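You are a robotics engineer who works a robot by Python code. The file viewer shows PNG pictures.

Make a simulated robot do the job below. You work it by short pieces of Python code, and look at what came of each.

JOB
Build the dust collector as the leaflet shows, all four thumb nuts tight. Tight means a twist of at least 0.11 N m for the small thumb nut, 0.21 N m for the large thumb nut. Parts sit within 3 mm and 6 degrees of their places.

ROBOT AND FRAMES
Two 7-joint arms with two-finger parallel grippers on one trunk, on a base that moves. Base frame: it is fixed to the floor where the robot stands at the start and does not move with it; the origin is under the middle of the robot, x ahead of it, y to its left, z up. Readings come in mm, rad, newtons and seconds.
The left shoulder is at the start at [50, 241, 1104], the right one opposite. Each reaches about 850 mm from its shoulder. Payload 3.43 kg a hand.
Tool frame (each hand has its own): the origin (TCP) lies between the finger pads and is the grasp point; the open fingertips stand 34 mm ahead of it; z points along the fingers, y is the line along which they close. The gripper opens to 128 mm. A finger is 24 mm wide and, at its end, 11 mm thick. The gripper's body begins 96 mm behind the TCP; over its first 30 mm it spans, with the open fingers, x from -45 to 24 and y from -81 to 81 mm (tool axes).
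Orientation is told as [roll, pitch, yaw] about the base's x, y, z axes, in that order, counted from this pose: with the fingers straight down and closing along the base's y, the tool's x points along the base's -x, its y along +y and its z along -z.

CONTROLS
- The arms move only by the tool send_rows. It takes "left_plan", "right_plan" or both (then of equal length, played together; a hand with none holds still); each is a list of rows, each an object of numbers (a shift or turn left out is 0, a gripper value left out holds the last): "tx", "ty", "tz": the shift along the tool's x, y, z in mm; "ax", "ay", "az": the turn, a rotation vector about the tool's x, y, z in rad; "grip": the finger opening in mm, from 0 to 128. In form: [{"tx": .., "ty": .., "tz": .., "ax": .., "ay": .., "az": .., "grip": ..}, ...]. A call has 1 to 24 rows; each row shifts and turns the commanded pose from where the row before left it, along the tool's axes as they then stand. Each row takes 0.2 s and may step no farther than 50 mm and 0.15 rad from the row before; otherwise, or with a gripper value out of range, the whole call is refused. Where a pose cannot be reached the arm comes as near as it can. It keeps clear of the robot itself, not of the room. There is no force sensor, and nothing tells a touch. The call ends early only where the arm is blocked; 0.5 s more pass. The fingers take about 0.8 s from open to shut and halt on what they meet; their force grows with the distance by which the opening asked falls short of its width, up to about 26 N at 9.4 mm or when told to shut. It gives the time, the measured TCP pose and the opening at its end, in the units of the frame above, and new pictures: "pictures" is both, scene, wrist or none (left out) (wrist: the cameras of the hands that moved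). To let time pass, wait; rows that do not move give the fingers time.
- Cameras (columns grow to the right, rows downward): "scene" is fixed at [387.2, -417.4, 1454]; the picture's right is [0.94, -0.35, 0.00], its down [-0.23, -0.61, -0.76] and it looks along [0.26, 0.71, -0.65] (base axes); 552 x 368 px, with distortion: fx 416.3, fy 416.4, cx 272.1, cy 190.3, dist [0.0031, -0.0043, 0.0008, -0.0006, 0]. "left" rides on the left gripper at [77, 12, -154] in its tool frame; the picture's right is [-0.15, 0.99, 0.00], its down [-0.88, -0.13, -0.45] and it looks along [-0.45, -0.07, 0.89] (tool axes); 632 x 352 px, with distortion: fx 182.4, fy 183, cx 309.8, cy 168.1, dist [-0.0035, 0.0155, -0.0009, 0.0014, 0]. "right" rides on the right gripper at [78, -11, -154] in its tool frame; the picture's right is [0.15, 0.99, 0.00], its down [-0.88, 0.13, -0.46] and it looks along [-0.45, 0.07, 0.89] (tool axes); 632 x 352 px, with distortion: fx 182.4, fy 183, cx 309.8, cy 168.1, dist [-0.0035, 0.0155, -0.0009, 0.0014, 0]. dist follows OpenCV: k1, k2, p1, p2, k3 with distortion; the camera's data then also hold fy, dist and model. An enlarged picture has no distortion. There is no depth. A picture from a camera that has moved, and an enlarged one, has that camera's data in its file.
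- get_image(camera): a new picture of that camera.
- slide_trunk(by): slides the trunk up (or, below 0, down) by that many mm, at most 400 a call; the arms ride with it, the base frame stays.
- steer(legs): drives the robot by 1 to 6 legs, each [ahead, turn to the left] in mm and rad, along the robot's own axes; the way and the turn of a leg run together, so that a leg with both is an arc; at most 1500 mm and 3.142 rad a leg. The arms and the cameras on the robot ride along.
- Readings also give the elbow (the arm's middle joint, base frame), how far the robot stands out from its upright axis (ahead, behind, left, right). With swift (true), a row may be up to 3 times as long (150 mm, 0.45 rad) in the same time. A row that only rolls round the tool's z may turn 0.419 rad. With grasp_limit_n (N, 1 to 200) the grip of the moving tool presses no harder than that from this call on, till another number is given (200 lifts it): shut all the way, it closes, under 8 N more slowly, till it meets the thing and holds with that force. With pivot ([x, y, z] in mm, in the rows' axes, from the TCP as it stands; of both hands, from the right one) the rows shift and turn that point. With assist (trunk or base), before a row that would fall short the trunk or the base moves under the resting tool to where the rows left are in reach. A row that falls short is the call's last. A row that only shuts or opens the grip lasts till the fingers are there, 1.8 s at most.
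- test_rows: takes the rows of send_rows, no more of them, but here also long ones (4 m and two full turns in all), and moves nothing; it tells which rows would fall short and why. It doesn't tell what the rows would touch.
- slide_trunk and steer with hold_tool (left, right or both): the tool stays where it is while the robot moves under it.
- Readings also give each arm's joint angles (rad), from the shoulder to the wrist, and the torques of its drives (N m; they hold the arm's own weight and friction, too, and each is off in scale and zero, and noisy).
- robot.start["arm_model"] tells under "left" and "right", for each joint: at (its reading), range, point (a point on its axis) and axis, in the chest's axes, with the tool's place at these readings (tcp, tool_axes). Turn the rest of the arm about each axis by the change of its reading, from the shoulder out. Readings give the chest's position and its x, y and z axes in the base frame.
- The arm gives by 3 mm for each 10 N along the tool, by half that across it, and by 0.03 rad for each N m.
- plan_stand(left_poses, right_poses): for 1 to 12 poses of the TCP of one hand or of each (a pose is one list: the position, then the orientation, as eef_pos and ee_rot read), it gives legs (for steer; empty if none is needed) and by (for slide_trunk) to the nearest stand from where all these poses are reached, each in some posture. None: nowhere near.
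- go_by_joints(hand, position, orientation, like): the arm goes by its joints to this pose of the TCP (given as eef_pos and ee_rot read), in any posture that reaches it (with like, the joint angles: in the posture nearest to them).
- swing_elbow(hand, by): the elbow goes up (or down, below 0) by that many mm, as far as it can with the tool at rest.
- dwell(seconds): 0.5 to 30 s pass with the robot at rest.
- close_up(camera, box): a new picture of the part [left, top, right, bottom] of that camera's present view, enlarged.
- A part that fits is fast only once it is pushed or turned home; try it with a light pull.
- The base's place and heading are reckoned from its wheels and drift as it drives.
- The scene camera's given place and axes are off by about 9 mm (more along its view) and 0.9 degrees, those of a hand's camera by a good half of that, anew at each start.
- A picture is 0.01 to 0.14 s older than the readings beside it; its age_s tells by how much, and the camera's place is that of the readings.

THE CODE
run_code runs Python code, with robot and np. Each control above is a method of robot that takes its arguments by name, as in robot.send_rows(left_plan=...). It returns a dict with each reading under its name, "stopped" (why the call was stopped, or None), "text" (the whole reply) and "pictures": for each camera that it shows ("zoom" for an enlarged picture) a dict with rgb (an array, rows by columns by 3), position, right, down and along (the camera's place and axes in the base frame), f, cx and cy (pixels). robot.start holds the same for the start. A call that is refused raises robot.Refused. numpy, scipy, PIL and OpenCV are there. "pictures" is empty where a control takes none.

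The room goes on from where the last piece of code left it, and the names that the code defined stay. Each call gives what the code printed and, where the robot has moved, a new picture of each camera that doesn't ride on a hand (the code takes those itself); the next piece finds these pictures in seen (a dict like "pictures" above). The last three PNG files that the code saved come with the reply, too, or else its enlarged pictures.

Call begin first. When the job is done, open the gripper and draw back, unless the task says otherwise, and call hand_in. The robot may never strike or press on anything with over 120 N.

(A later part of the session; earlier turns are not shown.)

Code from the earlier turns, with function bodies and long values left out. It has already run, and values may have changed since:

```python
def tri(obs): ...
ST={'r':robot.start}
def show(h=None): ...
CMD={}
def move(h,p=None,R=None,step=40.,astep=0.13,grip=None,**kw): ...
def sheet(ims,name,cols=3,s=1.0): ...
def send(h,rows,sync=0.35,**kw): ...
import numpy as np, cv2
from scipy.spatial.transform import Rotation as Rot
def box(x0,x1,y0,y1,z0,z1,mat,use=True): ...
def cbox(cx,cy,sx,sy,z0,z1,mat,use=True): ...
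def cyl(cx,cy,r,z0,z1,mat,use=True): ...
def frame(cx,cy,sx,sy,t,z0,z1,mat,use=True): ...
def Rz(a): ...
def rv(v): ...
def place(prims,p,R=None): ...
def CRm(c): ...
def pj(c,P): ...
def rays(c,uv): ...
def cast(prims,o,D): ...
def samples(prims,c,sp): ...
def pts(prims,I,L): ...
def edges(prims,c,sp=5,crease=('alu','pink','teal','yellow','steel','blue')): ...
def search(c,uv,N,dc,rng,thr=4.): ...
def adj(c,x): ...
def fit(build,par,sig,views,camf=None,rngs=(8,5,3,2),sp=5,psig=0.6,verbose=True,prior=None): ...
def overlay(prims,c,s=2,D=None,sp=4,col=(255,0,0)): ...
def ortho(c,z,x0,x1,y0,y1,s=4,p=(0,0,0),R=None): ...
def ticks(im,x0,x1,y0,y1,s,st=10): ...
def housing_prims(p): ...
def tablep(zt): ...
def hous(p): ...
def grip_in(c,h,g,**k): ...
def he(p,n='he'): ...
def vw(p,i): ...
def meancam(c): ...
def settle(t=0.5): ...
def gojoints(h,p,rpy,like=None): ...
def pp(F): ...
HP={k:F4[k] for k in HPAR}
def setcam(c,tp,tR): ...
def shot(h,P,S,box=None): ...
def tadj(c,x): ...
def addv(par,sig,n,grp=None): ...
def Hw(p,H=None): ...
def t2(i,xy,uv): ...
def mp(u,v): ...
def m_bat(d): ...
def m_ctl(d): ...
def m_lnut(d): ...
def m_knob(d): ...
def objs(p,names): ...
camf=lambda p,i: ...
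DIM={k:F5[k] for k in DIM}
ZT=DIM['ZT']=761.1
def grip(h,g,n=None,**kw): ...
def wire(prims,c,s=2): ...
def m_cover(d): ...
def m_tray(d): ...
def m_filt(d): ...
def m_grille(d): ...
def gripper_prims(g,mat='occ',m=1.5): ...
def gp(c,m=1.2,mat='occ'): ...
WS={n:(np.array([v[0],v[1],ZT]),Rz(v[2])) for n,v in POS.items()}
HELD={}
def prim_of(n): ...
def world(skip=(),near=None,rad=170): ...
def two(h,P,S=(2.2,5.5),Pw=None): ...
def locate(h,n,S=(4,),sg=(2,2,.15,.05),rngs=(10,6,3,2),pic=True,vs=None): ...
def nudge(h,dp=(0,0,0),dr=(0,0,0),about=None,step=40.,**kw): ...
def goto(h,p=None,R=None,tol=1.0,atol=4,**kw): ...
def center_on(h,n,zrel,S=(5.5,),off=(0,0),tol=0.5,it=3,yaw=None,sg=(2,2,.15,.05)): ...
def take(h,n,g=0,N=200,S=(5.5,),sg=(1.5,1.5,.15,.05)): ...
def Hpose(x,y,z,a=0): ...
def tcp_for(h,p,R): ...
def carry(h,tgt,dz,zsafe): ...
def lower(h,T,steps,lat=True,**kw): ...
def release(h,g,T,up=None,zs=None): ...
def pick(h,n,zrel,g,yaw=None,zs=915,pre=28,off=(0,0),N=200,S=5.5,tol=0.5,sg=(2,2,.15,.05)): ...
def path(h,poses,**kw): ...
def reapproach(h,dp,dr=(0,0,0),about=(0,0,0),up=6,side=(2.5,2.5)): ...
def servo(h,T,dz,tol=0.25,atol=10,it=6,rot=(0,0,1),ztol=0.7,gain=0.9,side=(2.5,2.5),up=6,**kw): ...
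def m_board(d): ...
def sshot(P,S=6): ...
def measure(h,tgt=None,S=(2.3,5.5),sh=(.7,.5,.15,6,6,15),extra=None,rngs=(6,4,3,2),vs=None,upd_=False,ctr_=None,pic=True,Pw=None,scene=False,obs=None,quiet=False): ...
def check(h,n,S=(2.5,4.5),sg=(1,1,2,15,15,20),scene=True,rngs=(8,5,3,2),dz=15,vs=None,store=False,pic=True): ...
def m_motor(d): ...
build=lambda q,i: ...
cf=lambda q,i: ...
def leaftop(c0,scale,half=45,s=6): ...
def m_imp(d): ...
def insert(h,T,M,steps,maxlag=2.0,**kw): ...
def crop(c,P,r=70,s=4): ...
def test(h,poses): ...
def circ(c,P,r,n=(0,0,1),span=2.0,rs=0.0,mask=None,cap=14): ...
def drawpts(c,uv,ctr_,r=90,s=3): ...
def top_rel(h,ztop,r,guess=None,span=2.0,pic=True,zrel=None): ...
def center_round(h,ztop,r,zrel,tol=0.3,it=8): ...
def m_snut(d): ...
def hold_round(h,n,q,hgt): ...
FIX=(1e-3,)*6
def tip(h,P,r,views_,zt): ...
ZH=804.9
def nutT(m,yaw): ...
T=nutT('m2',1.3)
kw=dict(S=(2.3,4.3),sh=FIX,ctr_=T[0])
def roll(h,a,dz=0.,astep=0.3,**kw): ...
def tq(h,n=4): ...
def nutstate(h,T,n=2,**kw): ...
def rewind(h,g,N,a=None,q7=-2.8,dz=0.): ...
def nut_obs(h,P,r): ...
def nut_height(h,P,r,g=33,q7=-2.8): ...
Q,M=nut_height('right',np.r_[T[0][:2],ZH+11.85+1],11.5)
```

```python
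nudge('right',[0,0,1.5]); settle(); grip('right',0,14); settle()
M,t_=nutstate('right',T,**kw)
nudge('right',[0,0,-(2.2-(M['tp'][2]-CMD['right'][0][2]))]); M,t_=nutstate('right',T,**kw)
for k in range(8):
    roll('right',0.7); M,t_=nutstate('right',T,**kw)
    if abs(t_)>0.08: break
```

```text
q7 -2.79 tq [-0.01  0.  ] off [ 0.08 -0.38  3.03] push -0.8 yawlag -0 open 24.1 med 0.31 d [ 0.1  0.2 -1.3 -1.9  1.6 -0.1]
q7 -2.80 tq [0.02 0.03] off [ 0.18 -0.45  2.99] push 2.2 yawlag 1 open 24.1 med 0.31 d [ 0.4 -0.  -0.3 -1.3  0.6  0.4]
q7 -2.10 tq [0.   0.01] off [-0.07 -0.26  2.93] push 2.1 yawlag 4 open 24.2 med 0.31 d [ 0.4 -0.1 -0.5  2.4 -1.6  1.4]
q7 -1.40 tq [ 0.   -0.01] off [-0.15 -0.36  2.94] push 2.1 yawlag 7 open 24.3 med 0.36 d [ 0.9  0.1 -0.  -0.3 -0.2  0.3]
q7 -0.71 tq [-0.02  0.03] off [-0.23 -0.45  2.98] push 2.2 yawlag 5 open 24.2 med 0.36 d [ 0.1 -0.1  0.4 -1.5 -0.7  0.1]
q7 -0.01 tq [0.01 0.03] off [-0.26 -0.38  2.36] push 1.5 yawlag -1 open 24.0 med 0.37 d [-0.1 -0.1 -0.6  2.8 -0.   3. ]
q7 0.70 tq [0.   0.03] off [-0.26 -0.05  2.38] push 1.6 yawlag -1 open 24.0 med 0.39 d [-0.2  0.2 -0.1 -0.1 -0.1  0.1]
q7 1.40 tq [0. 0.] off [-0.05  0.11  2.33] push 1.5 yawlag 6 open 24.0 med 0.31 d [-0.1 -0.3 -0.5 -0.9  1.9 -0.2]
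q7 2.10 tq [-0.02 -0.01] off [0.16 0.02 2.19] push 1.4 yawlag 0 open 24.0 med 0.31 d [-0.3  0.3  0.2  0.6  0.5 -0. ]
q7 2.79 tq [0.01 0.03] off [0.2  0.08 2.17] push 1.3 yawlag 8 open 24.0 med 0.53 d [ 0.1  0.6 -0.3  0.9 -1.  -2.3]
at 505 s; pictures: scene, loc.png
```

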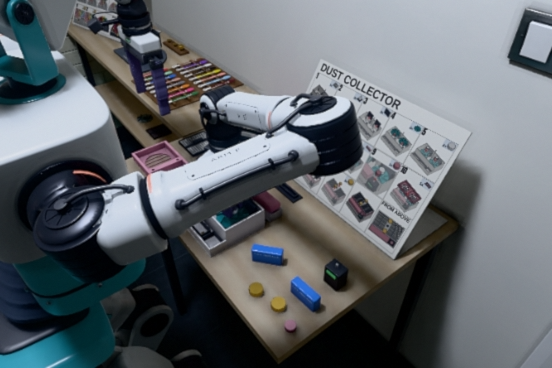

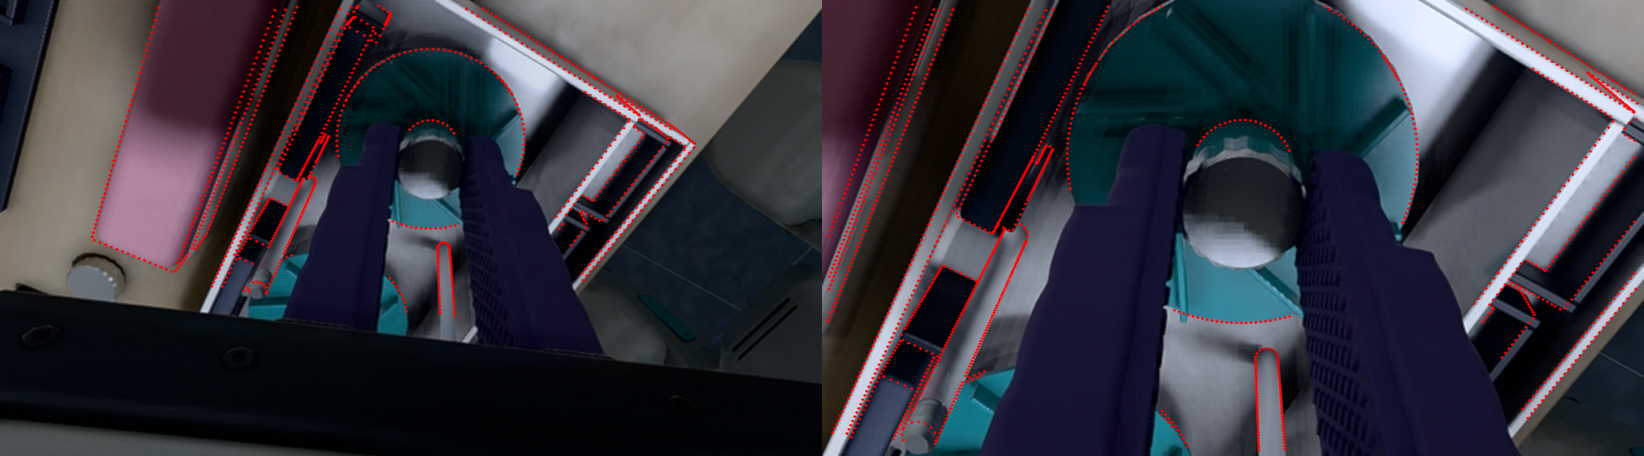

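```python
nudge('right',[0,0,1.3])
Q,M=nut_height('right',np.r_[T[0][:2],ZH+11.85+1],11.5); print('gap',Q[2]-11.85-ZH)
```

```text
nut top [355.56 -39.74 817.54] miss [0.07, 0.02, 0.08] tcp [355.89 -39.42 840.4 ] top in tool [ 0.43  0.15 22.87] cmd-true [-1.02 -1.22  0.57]
gap 0.7852501652487263
at 512 s; pictures: scene, s.png
```

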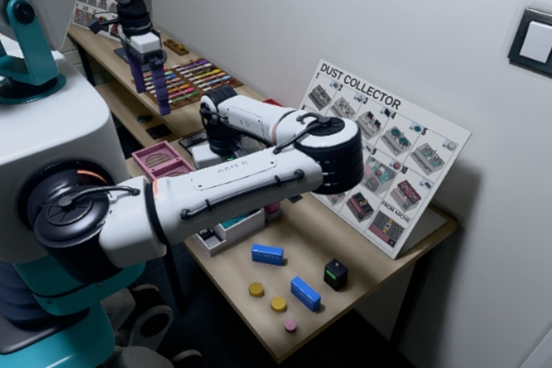

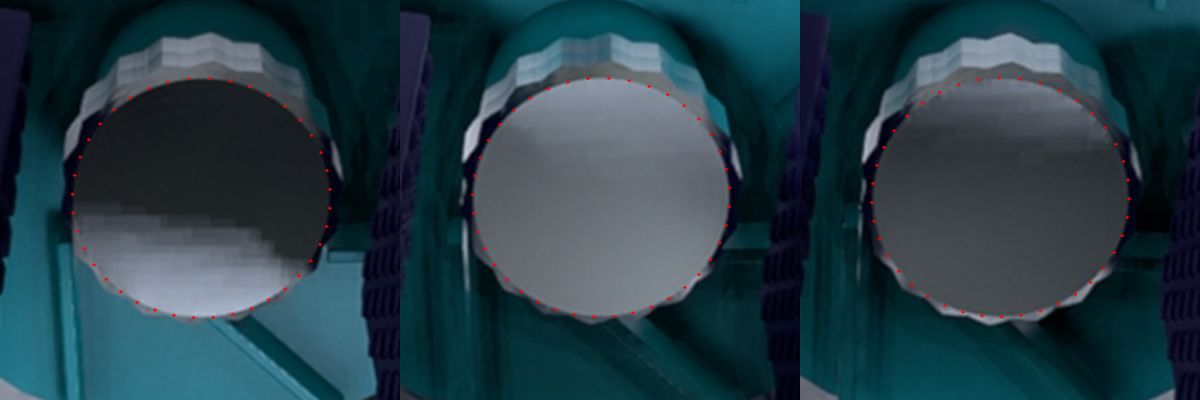

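```python
def regrip(h,T,N,push=2.2,**kw):
    grip(h,0,N); settle(); M,t_=nutstate(h,T,**kw)
    nudge(h,[0,0,-(push-(M['tp'][2]-CMD[h][0][2]))]); return M
def stroke(h,step=0.4,stop=0.07,qmax=2.82,n=2):
    log=[]
    while ST['r'][h+'_joint angles'][6]+0.05<qmax:
        roll(h,min(step,qmax-ST['r'][h+'_joint angles'][6])); t_=tq(h,n).mean(); log.append((ST['r'][h+'_joint angles'][6],round(float(t_),3)))
        if abs(t_)>stop: break
    print(log); return t_
nudge('right',[0,0,1.0]); settle()
M=regrip('right',T,14,**kw); t_=stroke('right'); M,t_=nutstate('right',T,n=4,**kw)
```

```text
q7 -2.79 tq [0.   0.02] off [ 0.41 -0.57  1.62] push -0.7 yawlag -1 open 24.2 med 0.31 d [ 1.3  0.2 -0.  -1.2  0.5  0.5]
[(-2.391, -0.01), (-1.993, 0.01), (-1.587, 0.02), (-1.182, 0.07), (-0.787, 0.05), (-0.382, 0.045), (0.012, 0.08)]
q7 0.01 tq [0.05 0.04 0.03 0.03] off [-0.46 -0.71 -0.75] push -0.2 yawlag -3 open 23.1 med 0.38 d [-0.  -0.7  0.1  2.9  0.2  1.3]
at 530 s; pictures: scene, loc.png
```

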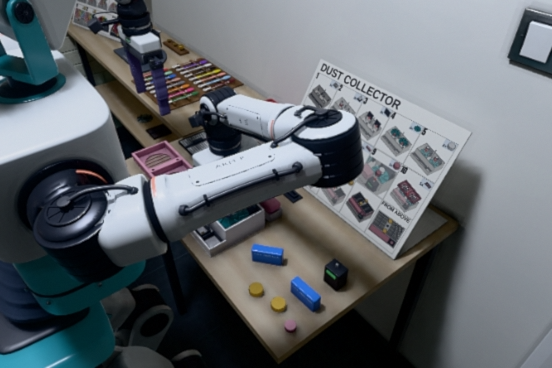

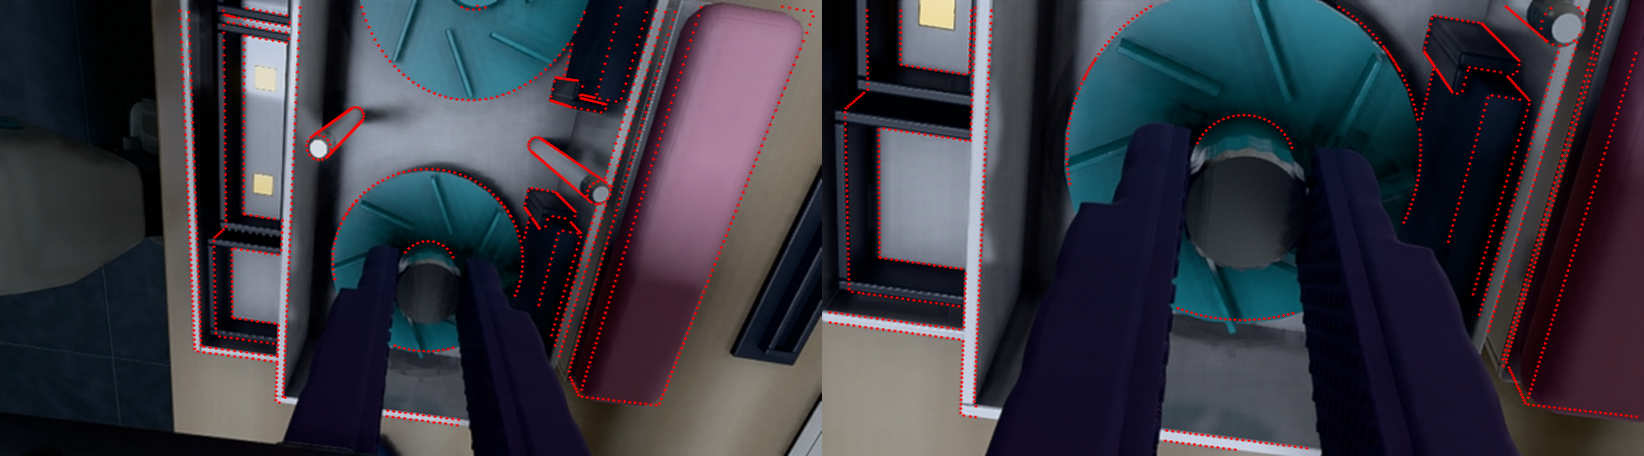

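```python
grip('right',33); nudge('right',[0,0,1.6]); settle()
Pn=np.r_[T[0][:2],ZH+11.85+0.4]
o,pc0,sc,M=nut_obs('right',Pn,11.5); c0=o[0]
def phase(c,P,r=12.05,dz=-1.2,k=18):
    # the knurl's turn about the world's z, from the brightness round the nut's rim
    return ortho(c,P[2],-16,16,-16,16,10,P*[1,1,0])
grip('right',0,200); settle(); print(ST['r']['right_opening'],tq('right',3))
for a_ in (0.04,0.04,0.04,0.08,0.08,0.15):
    r=roll('right',a_); t0=r['right_joint torques'][6]; print(a_,'q7',r['right_joint angles'][6],'tq',t0,tq('right',3),r['right_opening'])
grip('right',33); settle(); o,pc1,sc,M=nut_obs('right',Pn,11.5)
sheet([phase(c0,Pn),phase(o[0],Pn)],'s.png',2)
```

```text
23.1 [-0.04  0.   -0.01]
0.04 q7 0.044 tq 0.19 [0.09 0.05 0.03] 23.1
0.04 q7 0.082 tq 0.17 [0.06 0.01 0.01] 23.1
0.04 q7 0.126 tq 0.2 [0.08 0.02 0.03] 23.1
0.08 q7 0.208 tq 0.2 [0.09 0.04 0.01] 23.1
0.08 q7 0.283 tq 0.25 [0.11 0.02 0.06] 23.1
0.15 q7 0.428 tq 0.23 [0.08 0.09 0.08] 23.1
at 548 s; pictures: scene, s.png
```

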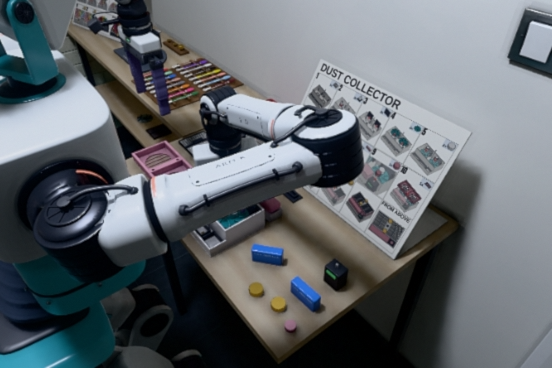

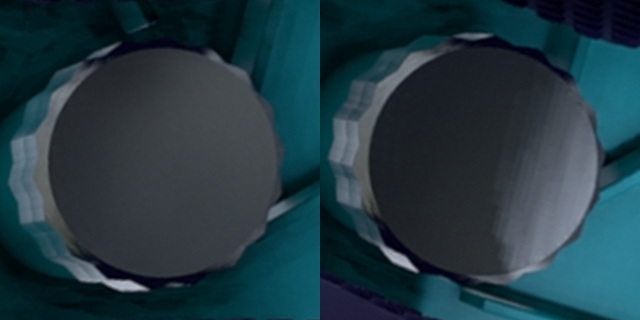

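```python
c1=o[0]
for a_ in (0.04,0.04,0.08,0.15,0.3):
    r=roll('right',a_); t0=r['right_joint torques'][6]; print(a_,'q7',r['right_joint angles'][6],'tq',t0,tq('right',2))
roll('right',-(0.61+0.42)); settle(); o2,pc2,sc,M=nut_obs('right',Pn,11.5); c2=o2[0]
sheet([ortho(c,799,-42,42,-42,42,6,Pn*[1,1,0],Rz(HP['ha'])) for c in(c0,c1,c2)]+[cv2.resize(phase(c,Pn),(504,504)) for c in(c0,c1,c2)],'s.png',3)
```

```text
0.04 q7 0.48 tq 0.06 [-0.04 -0.02]
0.04 q7 0.515 tq 0.02 [-0.06  0.  ]
0.08 q7 0.599 tq 0.01 [-0.04 -0.03]
0.15 q7 0.744 tq 0.03 [-0.05 -0.01]
0.3 q7 1.049 tq 0.0 [-0.04 -0.03]
at 558 s; pictures: scene, s.png
```

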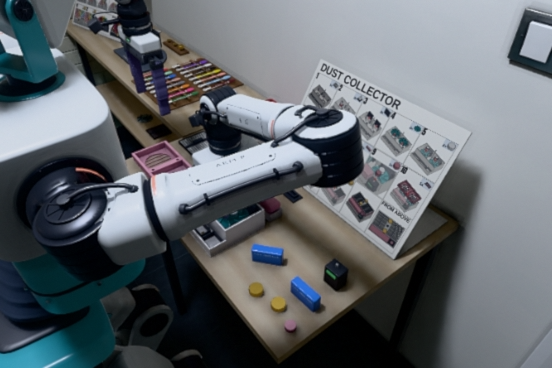

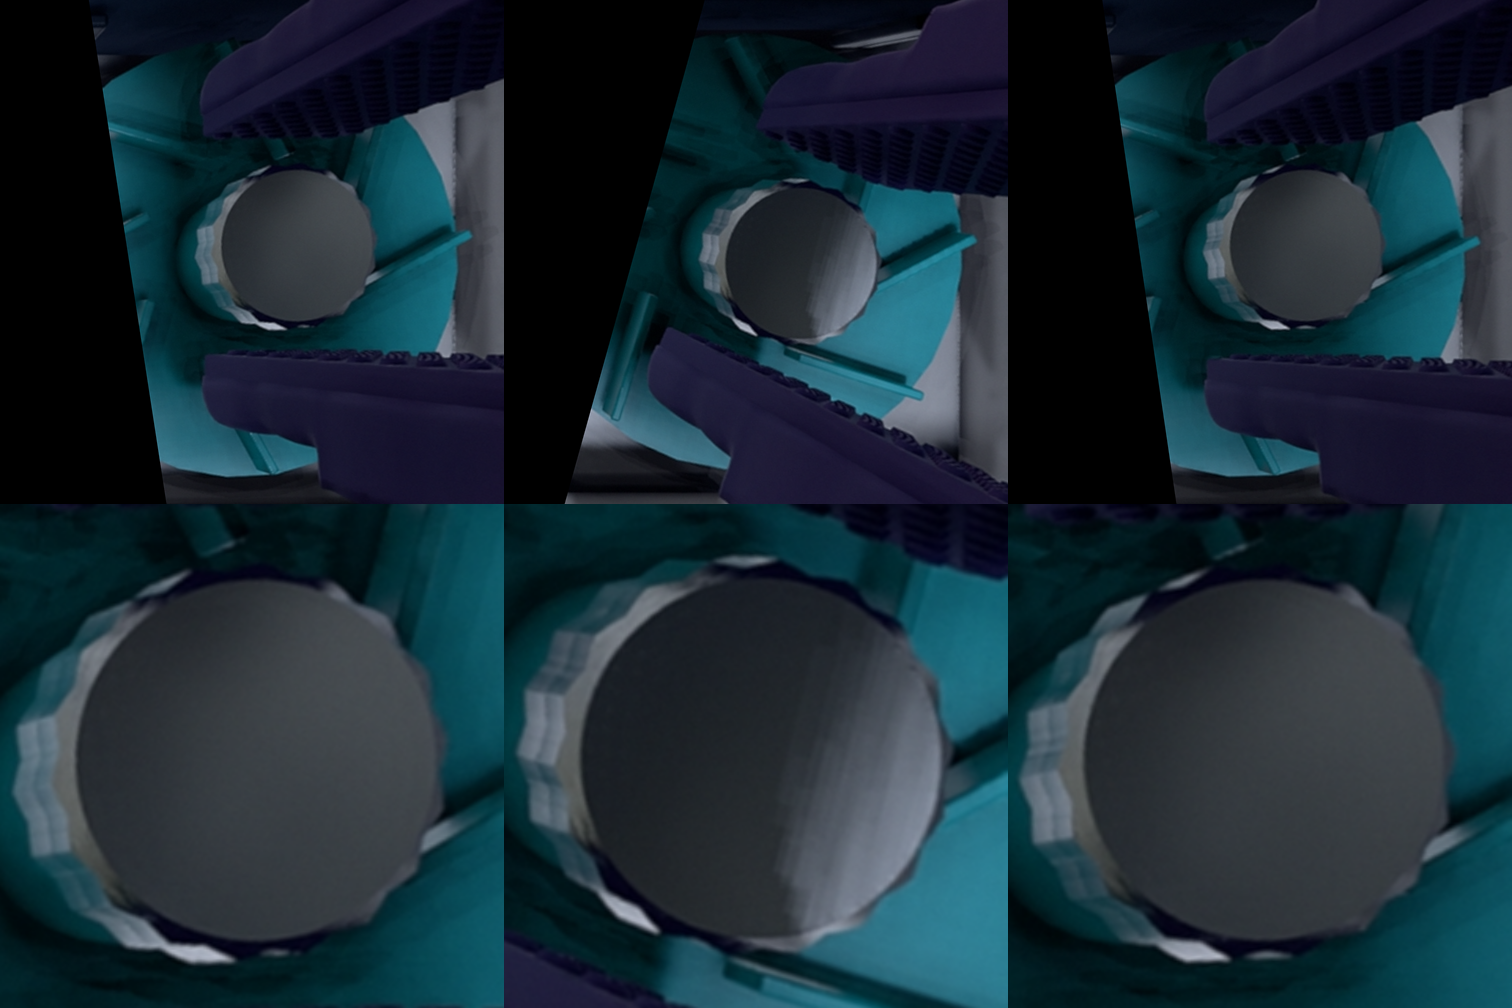

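```python
Q,M=nut_height('right',Pn,11.5); print('gap',Q[2]-11.85-ZH); ZN1=Q[2]
del HELD['right']; WS['n1']=(Q-[0,0,11.85],np.eye(3))
nudge('right',[0,0,25],step=10); p,R=CMD['right']; move('right',[p[0],p[1],915])
p,R=WS['n2']; move('right',[p[0],p[1],915],[0,0,-1.57],grip=36,astep=0.14); goto('right',[p[0],p[1],ZT+36+18]); 
C,c,sc=top_rel('right',ZT+11.85,11.5,guess=p); print(C,C-c['tp'],sc)
nudge('right',C+[0,0,24]-c['tp'],step=8); settle()
q=center_round('right',ZT+11.85,11.5,24.0)
grip('right',0,200); settle(); C,c,sc=top_rel('right',ZT+11.85,11.5); q=c['tR'].T@(C-c['tp']); print(q,ST['r']['right_opening'])
```

```text
nut top [355.3  -39.68 817.99] miss [0.0, 0.0] tcp [355.85 -38.63 839.2 ] top in tool [ 1.1   0.27 21.21] cmd-true [-0.99 -2.    1.44]
gap 1.2436702664175527
[459.97 116.56 772.95] [ -0.08   1.1  -41.08] 1.0826634168624878
top in tool [-0.8   0.82 24.93] score 0.94
top in tool [-1.07  0.86 24.26] score 0.98
top in tool [ 0.62 -0.41 24.17] score 0.99
top in tool [ 0.08  0.53 24.26] score 0.97
[ 0.04  0.23 24.17] 23.3
at 576 s; pictures: scene, s.png, loc.png
```

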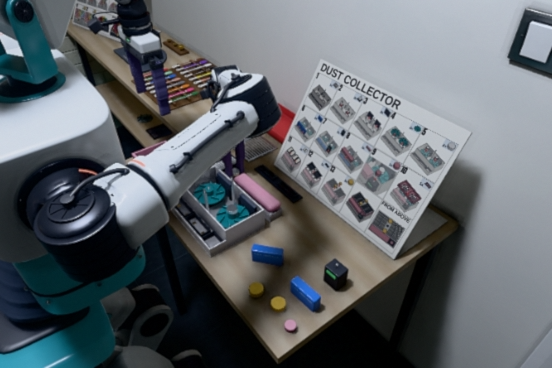

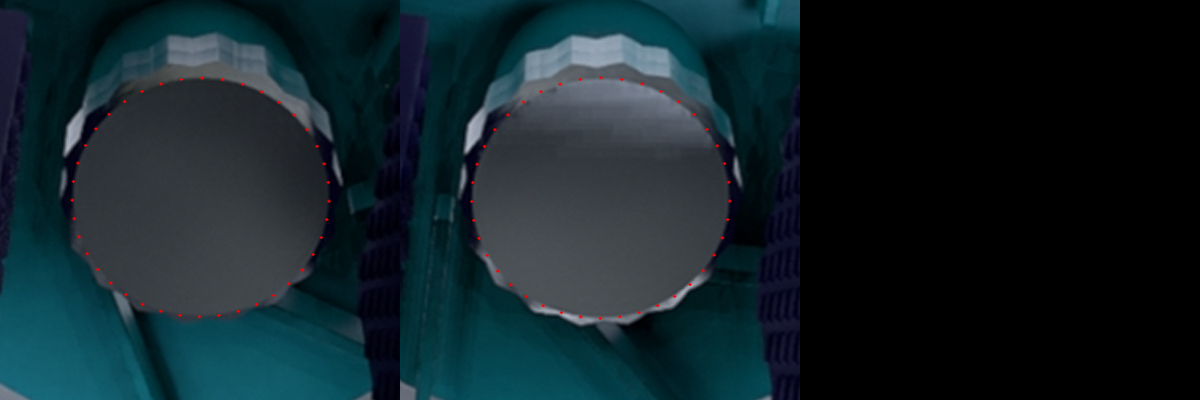

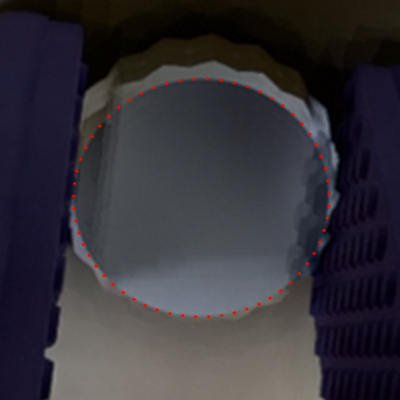

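```python
hold_round('right','n2',q,11.85)
p,R=CMD['right']; move('right',p+[0,0,15],step=8); move('right',[p[0],p[1],915]); settle()
s_=sshot(Pn)
par={'s%d'%j:0 for j in range(6)}; sig={k:0.3 for k in par}; par.update(ix=0,iy=0,iz=0); sig.update(ix=.2,iy=.2,iz=1)
Wd=world(skip=('i2',),near=Pn,rad=100)
b=lambda p,i: Wd+place(m_imp(DIM),WS['i2'][0]+[p['ix'],p['iy'],p['iz']])
Fq=fit(b,par,sig,[s_],lambda p,i:adj(s_,he(p,'s')),rngs=(4,3,2),sp=3); pp(Fq); s2=adj(s_,he(Fq,'s'))
C,r_,sc,uv=circ(s2,np.r_[355.4,-39.7,817.5],11.5); print(C,sc,WS['i2'][0])
print(tri([(s2,pj(s2,C)[0]),o2,o]))
sheet([overlay(b(Fq,0),s2,1.5),crop(s2,Pn-[0,0,6],60,5)],'s.png',2)
```

```text
fit n 1773 med 0.31 in 0.88
s0 0.011(0.19), s1 0.22(0.19), s2 -0.66(0.19), s3 0.159(0.20), s4 0.143(0.20), s5 -0.24(0.22), ix 0.25(0.10), iy -0.20(0.17), iz -0.45(0.20)
[354.94 -40.65 817.5 ] 0.9111766815185547 [355.26 -39.51 788.91]
(array([355.37, -40.08, 816.86]), [0.1, 0.02, 0.08])
at 578 s; pictures: scene, s.png
```

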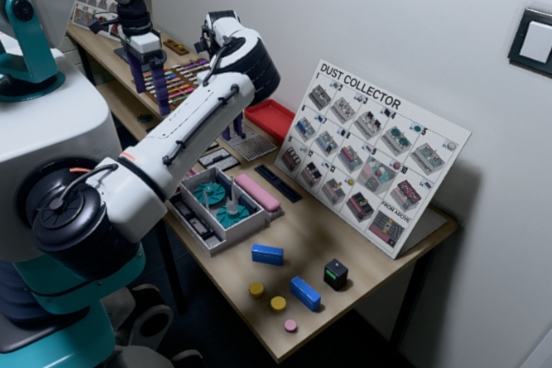

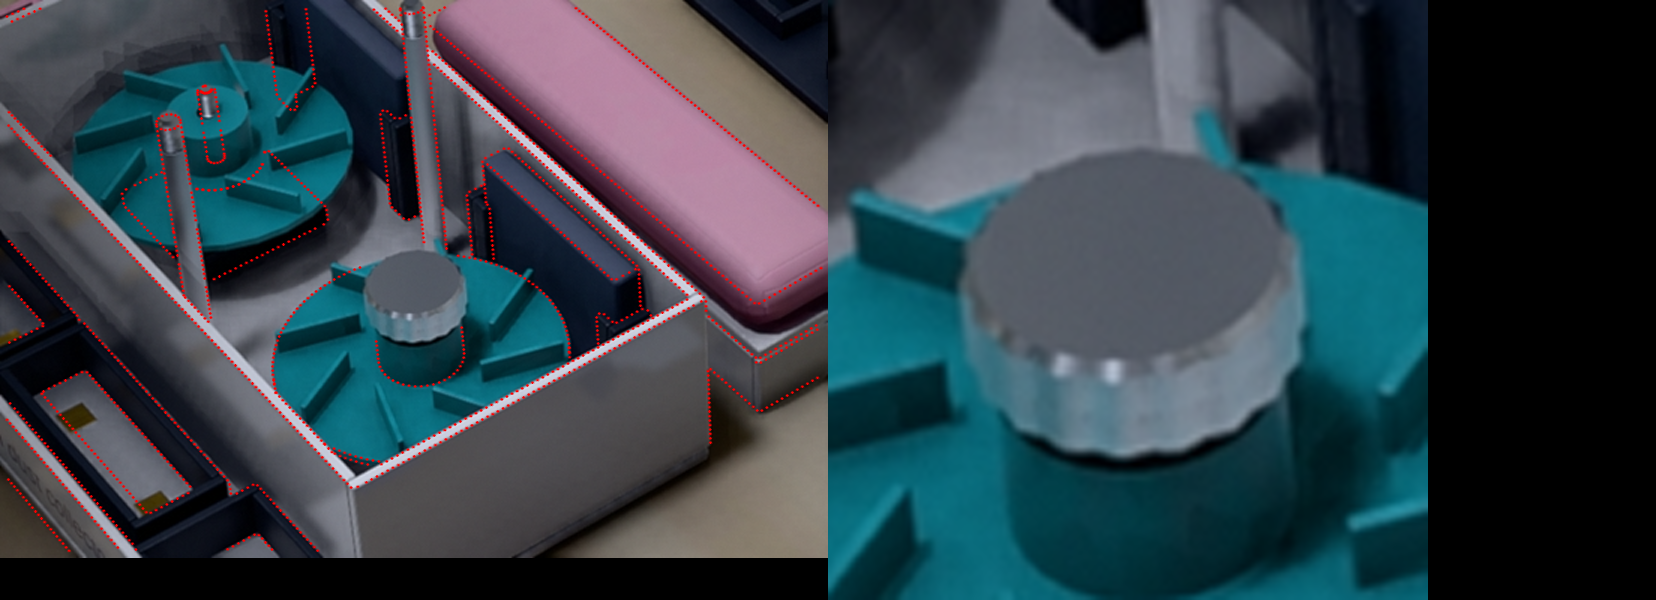

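```python
WS['n1']=(np.array([355.4,-39.9,805.0]),np.eye(3))
P=WS['m1'][0]+[0,0,DIM['sz']]; print(P)
goto('right',[P[0],P[1],915],[0,0,0],astep=0.14)
Q=tip('right',P,1.5,[0.0,1.0],905); show('right')
```

```text
[353.5   60.16 812.87]
med 0.28 d [0.7, -0.5, -0.3, 1.0, -0.4, 0.2] inhand [ 0.04  0.23 36.02] dh [0.0, 0.0, 0.0]
[353.59  60.21 812.87] score 1.65
med 0.39 d [0.6, -0.7, -0.8, -1.3, 0.8, 0.2] inhand [ 0.04  0.23 36.02] dh [0.0, 0.0, 0.0]
[353.51  60.31 812.87] score 1.56
tip [353.46  60.18 813.34] [0.0, 0.0]
right [353.2   61.92 905.  ] rpy [-0.006, 0.003, 1.006] open 23.3 q [ 1.79  0.05 -1.67  1.72 -1.36  1.46 -2.5 ] elb [ 354. -236. 1169.]
at 586 s; pictures: scene, s.png
```

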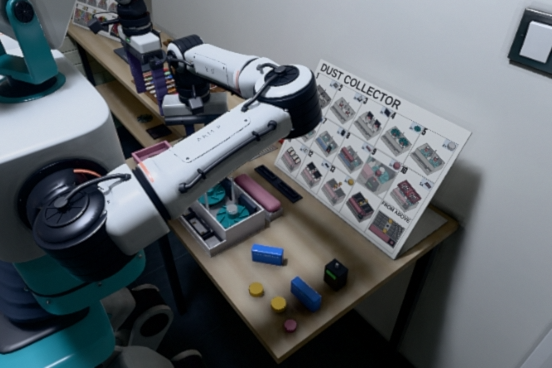

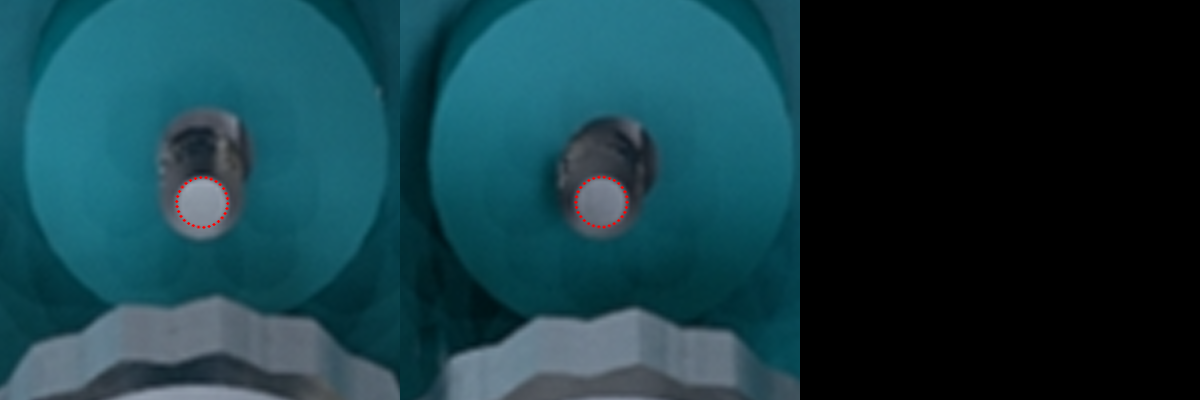

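```python
T=nutT('m1',1.3)
tp,tR=tcp_for('right',*T); goto('right',tp+[0,0,16],tR)
kw=dict(S=(2.3,4.3),sh=FIX,ctr_=T[0])
M=servo('right',T,10,tol=0.3,gain=0.6,rot=(1,1,0),atol=8,side=(-1.5,1.5),up=4,it=8,**kw)
if M['ok']: M=insert('right',T,M,[2.5,2,2,1.5,1.2,1.2],maxlag=1.4,**kw)
show('right')
```

```text
med 0.37 d [1.6, -0.1, 0.1, -1.1, 1.2, -1.0] inhand [ 0.04  0.23 36.02] dh [0.0, 0.0, 0.0] OFF [ 0.76  0.37 14.45] mm [-6.  0.  0.] mrad
med 0.39 d [0.2, 0.9, 0.1, -2.1, 0.2, -0.3] inhand [ 0.04  0.23 36.02] dh [0.0, 0.0, 0.0] OFF [0.83 0.71 9.78] mm [6. 2. 8.] mrad
med 0.37 d [1.2, 0.3, -0.4, -2.7, 0.7, -1.0] inhand [ 0.04  0.23 36.02] dh [0.0, 0.0, 0.0] OFF [ 0.05 -0.23 10.28] mm [ 2. -5.  8.] mrad
med 0.37 d [0.2, -0.3, -0.1, -2.9, 0.7, -0.3] inhand [ 0.04  0.23 36.02] dh [0.0, 0.0, 0.0] OFF [ 0.09 -0.21  7.73] mm [ 2. -5.  8.] mrad
   cmd 7.78 lag -0.05
med 0.37 d [0.8, 0.0, -0.6, -1.7, 0.8, 0.1] inhand [ 0.04  0.23 36.02] dh [0.0, 0.0, 0.0] OFF [-0.65  0.41  5.13] mm [ 2. -6.  8.] mrad
   cmd 5.78 lag -0.64
med 0.39 d [0.8, 0.5, -0.2, -2.3, 0.8, -0.2] inhand [ 0.04  0.23 36.02] dh [0.0, 0.0, 0.0] OFF [-0.54  0.33  3.07] mm [ 2. -6.  8.] mrad
   cmd 3.78 lag -0.71
med 0.40 d [0.4, -0.3, -0.6, -2.1, 1.1, -0.5] inhand [ 0.04  0.23 36.02] dh [0.0, 0.0, 0.0] OFF [-0.31  0.22  2.26] mm [ 1. -6.  8.] mrad
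   cmd 2.28 lag -0.01
med 0.38 d [0.3, -0.3, -0.6, -1.9, 0.5, -0.7] inhand [ 0.04  0.23 36.02] dh [0.0, 0.0, 0.0] OFF [-0.28  0.21  2.23] mm [ 1. -6.  8.] mrad
   cmd 1.08 lag 1.15
med 0.38 d [0.1, 0.3, -0.8, -2.2, 0.1, 0.5] inhand [ 0.04  0.23 36.02] dh [0.0, 0.0, 0.0] OFF [-0.14  0.33  2.07] mm [ 2. -4.  8.] mrad
   cmd -0.12 lag 2.19
right [353.3   60.12 844.1 ] rpy [-0.005, -0.003, 1.309] open 23.3 q [ 1.69  0.04 -1.76  1.74 -1.49  1.37 -2.78] elb [ 360. -237. 1137.]
at 598 s; pictures: scene, loc.png
```

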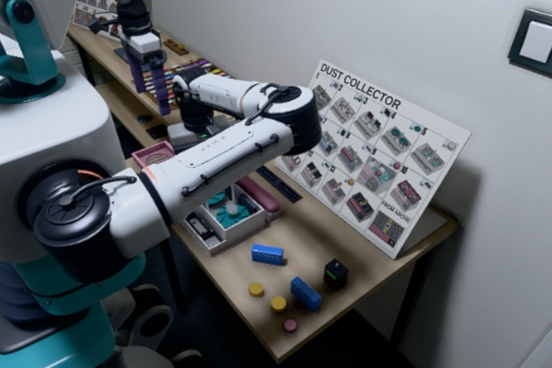

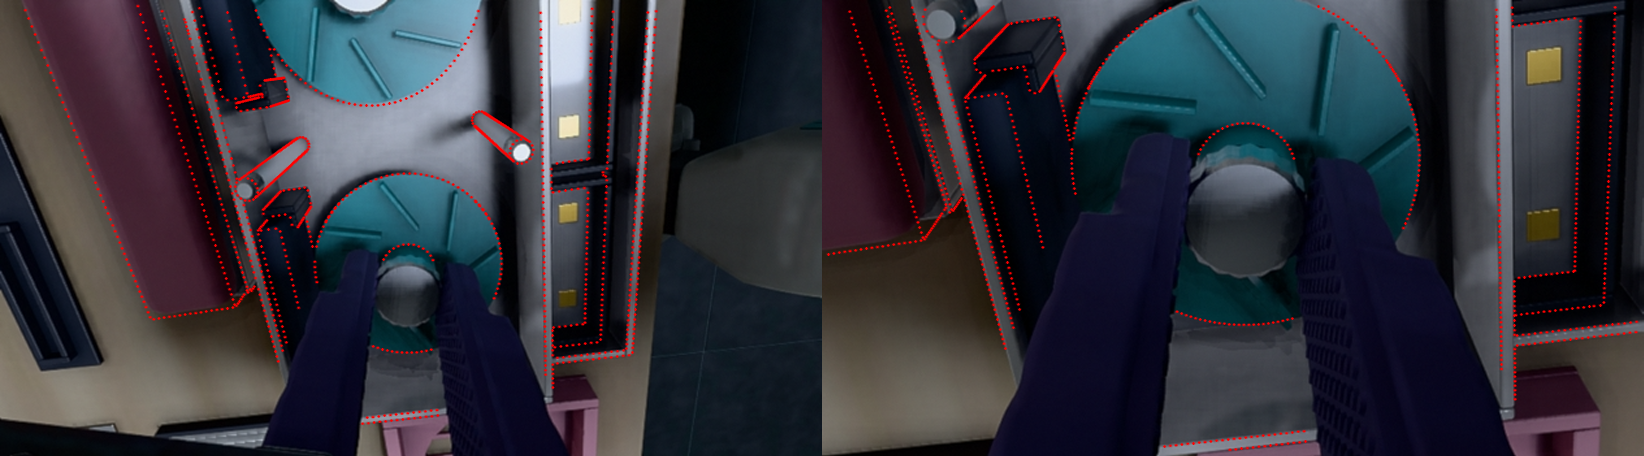

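```python
def stroke(h,step=0.5,stop=0.09,qmax=2.82):
    log=[]; t_=0
    while ST['r'][h+'_joint angles'][6]+0.05<qmax:
        r=roll(h,min(step,qmax-ST['r'][h+'_joint angles'][6])); t_=r[h+'_joint torques'][6]; log.append((round(r[h+'_joint angles'][6],1),t_))
        if r.get('bad'): break
        if len(log)>1 and log[-1][1]>stop and log[-2][1]>stop: print(log); return True
    print(log); return False
def run_down(h,T,N,g,r,hgt,nmax=4,first=True,**kw):
    for k in range(nmax):
        if not(first and k==0): regrip(h,T,N,**kw)
        done=stroke(h); M,t_=nutstate(h,T,**kw)
        if done: return True,M
        top=M['p']+[0,0,hgt]; nudge(h,[0,0,max(0,M['tp'][2]-CMD[h][0][2])])
        Q,M=nut_height(h,np.r_[T[0][:2],top[2]],r,g); print('gap',Q[2]-hgt-T[0][2])
        d=Q+[0,0,24]-M['tp']; nudge(h,d*[.6,.6,1]); settle()
    return False,M
grip('right',0,14); M,t_=nutstate('right',T,**kw)
nudge('right',[0,0,-(2.2-(M['tp'][2]-CMD['right'][0][2]))])
done,M=run_down('right',T,14,33,11.5,11.85,**kw); print(done)
```

```text
q7 -2.77 tq [0.01 0.01] off [-0.02  0.31  2.03] push 0.9 yawlag -1 open 23.6 med 0.38 d [ 0.9 -0.7 -0.4 -2.1  0.9 -0. ]
[(-2.3, 0.03), (-1.8, 0.03), (-1.3, -0.05), (-0.8, 0.04), (-0.3, 0.06), (0.2, 0.05), (0.7, -0.03), (1.2, 0.05), (1.7, 0.01), (2.2, 0.02), (2.6, 0.03), (2.8, 0.06)]
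q7 2.82 tq [ 0.   -0.02] off [-0.03  0.13  0.85] push 1.0 yawlag 7 open 23.6 med 0.37 d [-0.1 -0.1 -0.5  0.6  1.3  0.8]
nut top [353.49  60.23 818.33] miss [0.08, 0.05, 0.03] tcp [353.52  60.24 840.74] top in tool [ 0.04  0.06 22.41] cmd-true [-0.86 -0.77  1.03]
gap 1.5799301977070854
q7 -2.72 tq [-0.02  0.01] off [0.2  0.06 2.52] push -1.7 yawlag 2 open 23.7 med 0.35 d [ 0.4 -0.1 -0.7 -0.4 -0.1 -0.7]
[(-2.2, 0.03), (-1.7, 0.04), (-1.2, 0.03), (-0.7, 0.01), (-0.2, 0.0), (0.3, -0.01), (0.8, 0.02), (1.3, 0.03), (1.7, 0.01), (2.2, 0.02), (2.7, 0.02), (2.8, 0.02)]
q7 2.82 tq [ 0.   -0.01] off [0.26 0.17 1.65] push 1.3 yawlag 8 open 23.2 med 0.38 d [-0.2  0.3 -0.5  2.5  2.1 -0.8]
nut top [353.61  60.2  817.74] miss [0.1, 0.05, 0.05] tcp [353.72  60.67 839.55] top in tool [ 0.5   0.03 21.81] cmd-true [-1.07 -1.2   1.26]
gap 0.989763203368625
q7 -2.73 tq [-0.01 -0.01] off [0.44 0.48 2.93] push -1.5 yawlag 6 open 23.7 med 0.39 d [ 0.5  0.1 -0.6 -2.5  0.4 -1. ]
[(-2.2, 0.07), (-1.7, 0.05), (-1.2, 0.03), (-0.7, 0.04), (-0.2, 0.03), (0.3, -0.01), (0.8, 0.0), (1.2, 0.02), (1.7, 0.05), (2.2, 0.0), (2.7, 0.03), (2.8, 0.03)]
q7 2.81 tq [-0.02  0.02] off [0.18 0.37 1.82] push 1.1 yawlag 11 open 23.4 med 0.37 d [ 0.2  0.   0.4  0.5  0.6 -0.6]
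nut top [353.66  60.05 817.69] miss [0.04, 0.05, 0.08] tcp [353.27  60.35 839.69] top in tool [ 0.2  -0.39 22.  ] cmd-true [-0.69 -1.16  0.69]
gap 0.9446149825197381
q7 -2.73 tq [-0.06 -0.04] off [0.09 0.12 2.6 ] push -1.0 yawlag 9 open 24.2 med 0.38 d [ 0.6 -0.2 -1.2 -1.5 -0.1  0.3]
[(-2.2, 0.07), (-1.7, 0.07), (-1.2, 0.11), (-0.7, 0.12)]
q7 -0.74 tq [0.08 0.02] off [ 0.33 -0.76  0.87] push 0.5 yawlag 7 open 23.5 med 0.33 d [-0.2  0.   0.1 -1.3 -0.9 -1.7]
True
at 667 s; pictures: scene, s.png, loc.png
```

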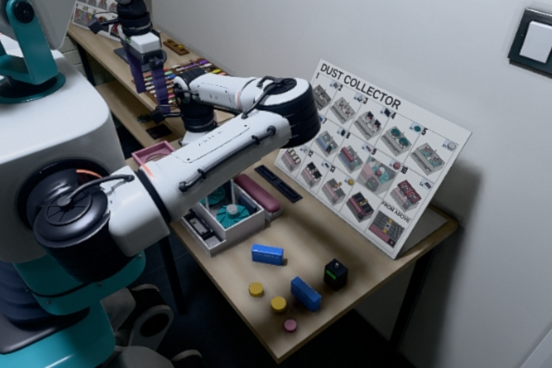

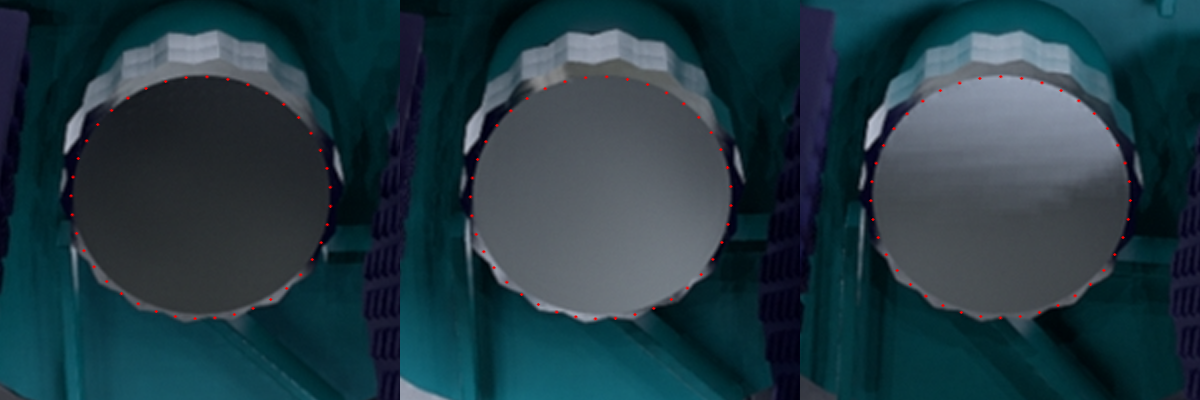

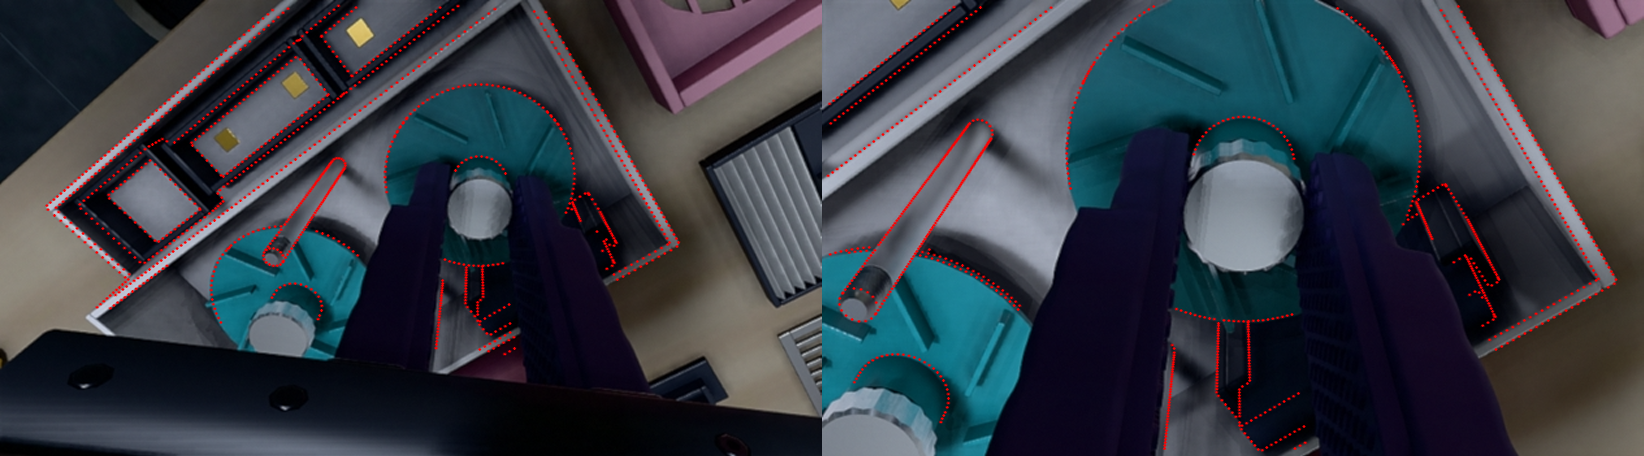

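```python
grip('right',33); nudge('right',[0,0,1.2]); settle()
Pn=np.r_[T[0][:2],817.3]
o,pc0,sc,M=nut_obs('right',Pn,11.5); c0=o[0]; print(M['tp'])
def tighten(h,steps,N=200):
    grip(h,0,N); settle(); tot=0
    for a_ in steps:
        r=roll(h,a_); tot+=a_; print('turn %.2f'%tot,'tq',r[h+'_joint torques'][6],tq(h,1),r[h+'_opening'])
    return tot
tot=tighten('right',(0.04,0.08,0.08,0.15,0.15,0.15))
grip('right',33); roll('right',-tot); settle(); o,pc1,sc,M=nut_obs('right',Pn,11.5)
sheet([cv2.resize(phase(c,Pn),(400,400)) for c in(c0,o[0])]+[ortho(o[0],799,-40,40,-40,40,5,Pn*[1,1,0],Rz(HP['ha']))],'s.png',3)
```

```text
[353.74  59.52 839.71]
turn 0.04 tq 0.16 [0.07] 23.2
turn 0.12 tq 0.09 [0.05] 23.2
turn 0.20 tq 0.14 [0.08] 23.1
turn 0.35 tq 0.16 [0.03] 23.1
turn 0.50 tq 0.19 [0.08] 23.1
turn 0.65 tq 0.18 [0.09] 23.1
at 678 s; pictures: scene, s.png
```

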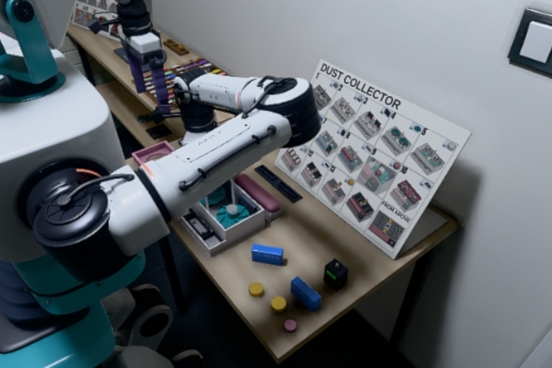

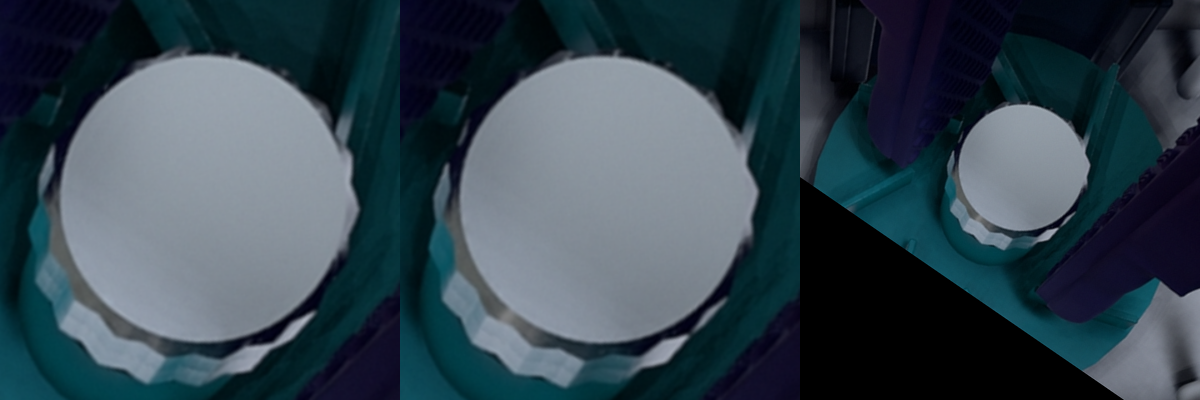

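```python
c0=o[0]
tot=tighten('right',(0.1,0.15,0.15,0.1))
grip('right',33); roll('right',-tot); settle(); o,pc1,sc,M=nut_obs('right',Pn,11.5)
sheet([cv2.resize(phase(c,Pn),(400,400)) for c in(c0,o[0])]+[ortho(o[0],799,-40,40,-40,40,5,Pn*[1,1,0],Rz(HP['ha']))],'s.png',3)
```

```text
turn 0.10 tq 0.17 [0.07] 23.5
turn 0.25 tq 0.21 [0.07] 23.5
turn 0.40 tq 0.22 [0.08] 23.5
turn 0.50 tq 0.21 [0.08] 23.5
at 685 s; pictures: scene, s.png
```

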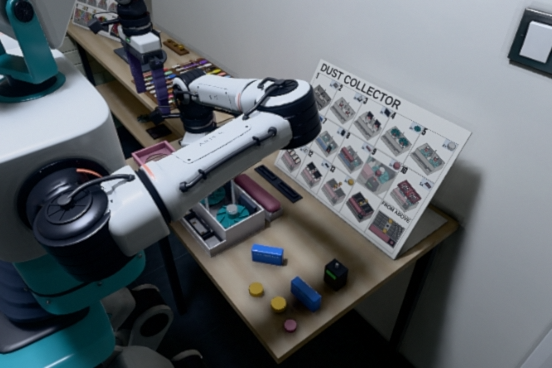

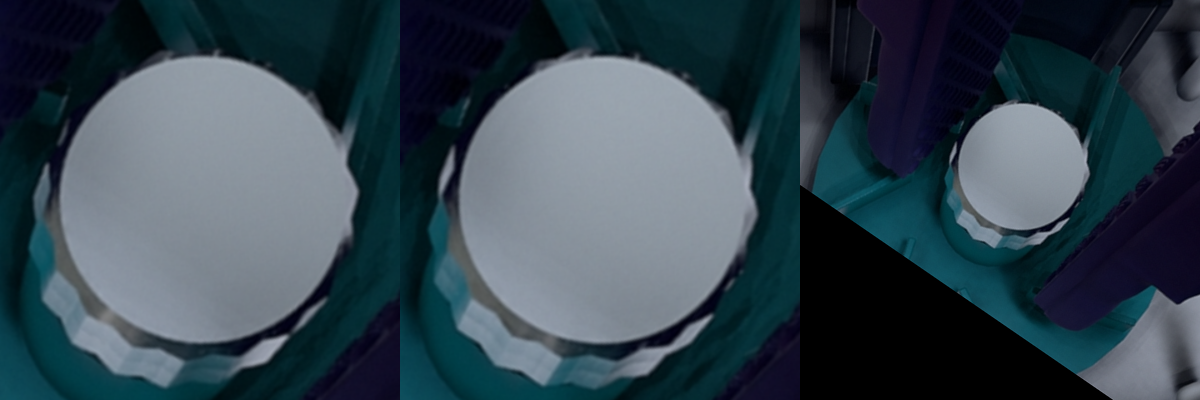

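```python
HELD.pop('right',None); WS['n2']=(np.array([353.6,60.2,805.0]),np.eye(3))
nudge('right',[0,0,25],step=10); p,R=CMD['right']; move('right',[p[0],p[1],915]); move('right',[350,-100,915],[0,0,0.4],astep=0.14)
TB1=Hpose(-70.05,62.5,767.6); TB2=Hpose(-70.05,-12.5,767.6); TC=Hpose(-70.05,-76,767.6)
print(test('right',[(TB1[0]+[0,0,150],[0,0,0.016]),(TB1[0]+[0,0,55],[0,0,0.016]),(TB2[0]+[0,0,55],[0,0,0.016]),(TC[0]+[0,0,65],[0,0,0.016])]))
pick('right','b1',57.5,82,zs=915,pre=30,tol=0.8,S=4.5)
take('right','b1',S=(4.5,))
```

```text
every row is in reach
b1 at [ 355.02 -174.44  761.14] yaw 0.703 rel [ -1.18  -1.77 -86.06] med 0.28 n 186
b1 at [ 355.66 -173.53  761.15] yaw 0.696 rel [ -0.08   1.16 -58.93] med 0.54 n 249
b1 at [ 355.48 -173.84  761.13] yaw 0.697 rel [ -0.03   1.18 -57.85] med 0.47 n 251
b1 at [ 355.89 -174.28  761.17] yaw 0.698 rel [  0.22  -1.07 -57.51] med 0.78 n 258
b1 at [ 355.37 -174.23  761.15] yaw 0.697 rel [  0.     0.61 -57.89] med 0.48 n 245
opening 65.1
b1 at [ 355.33 -174.22  761.21] yaw 0.696 rel [ -0.05   0.56 -57.88] med 0.54 n 197
in hand [-0.34  0.51 57.88]
at 698 s; pictures: scene, loc.png
```

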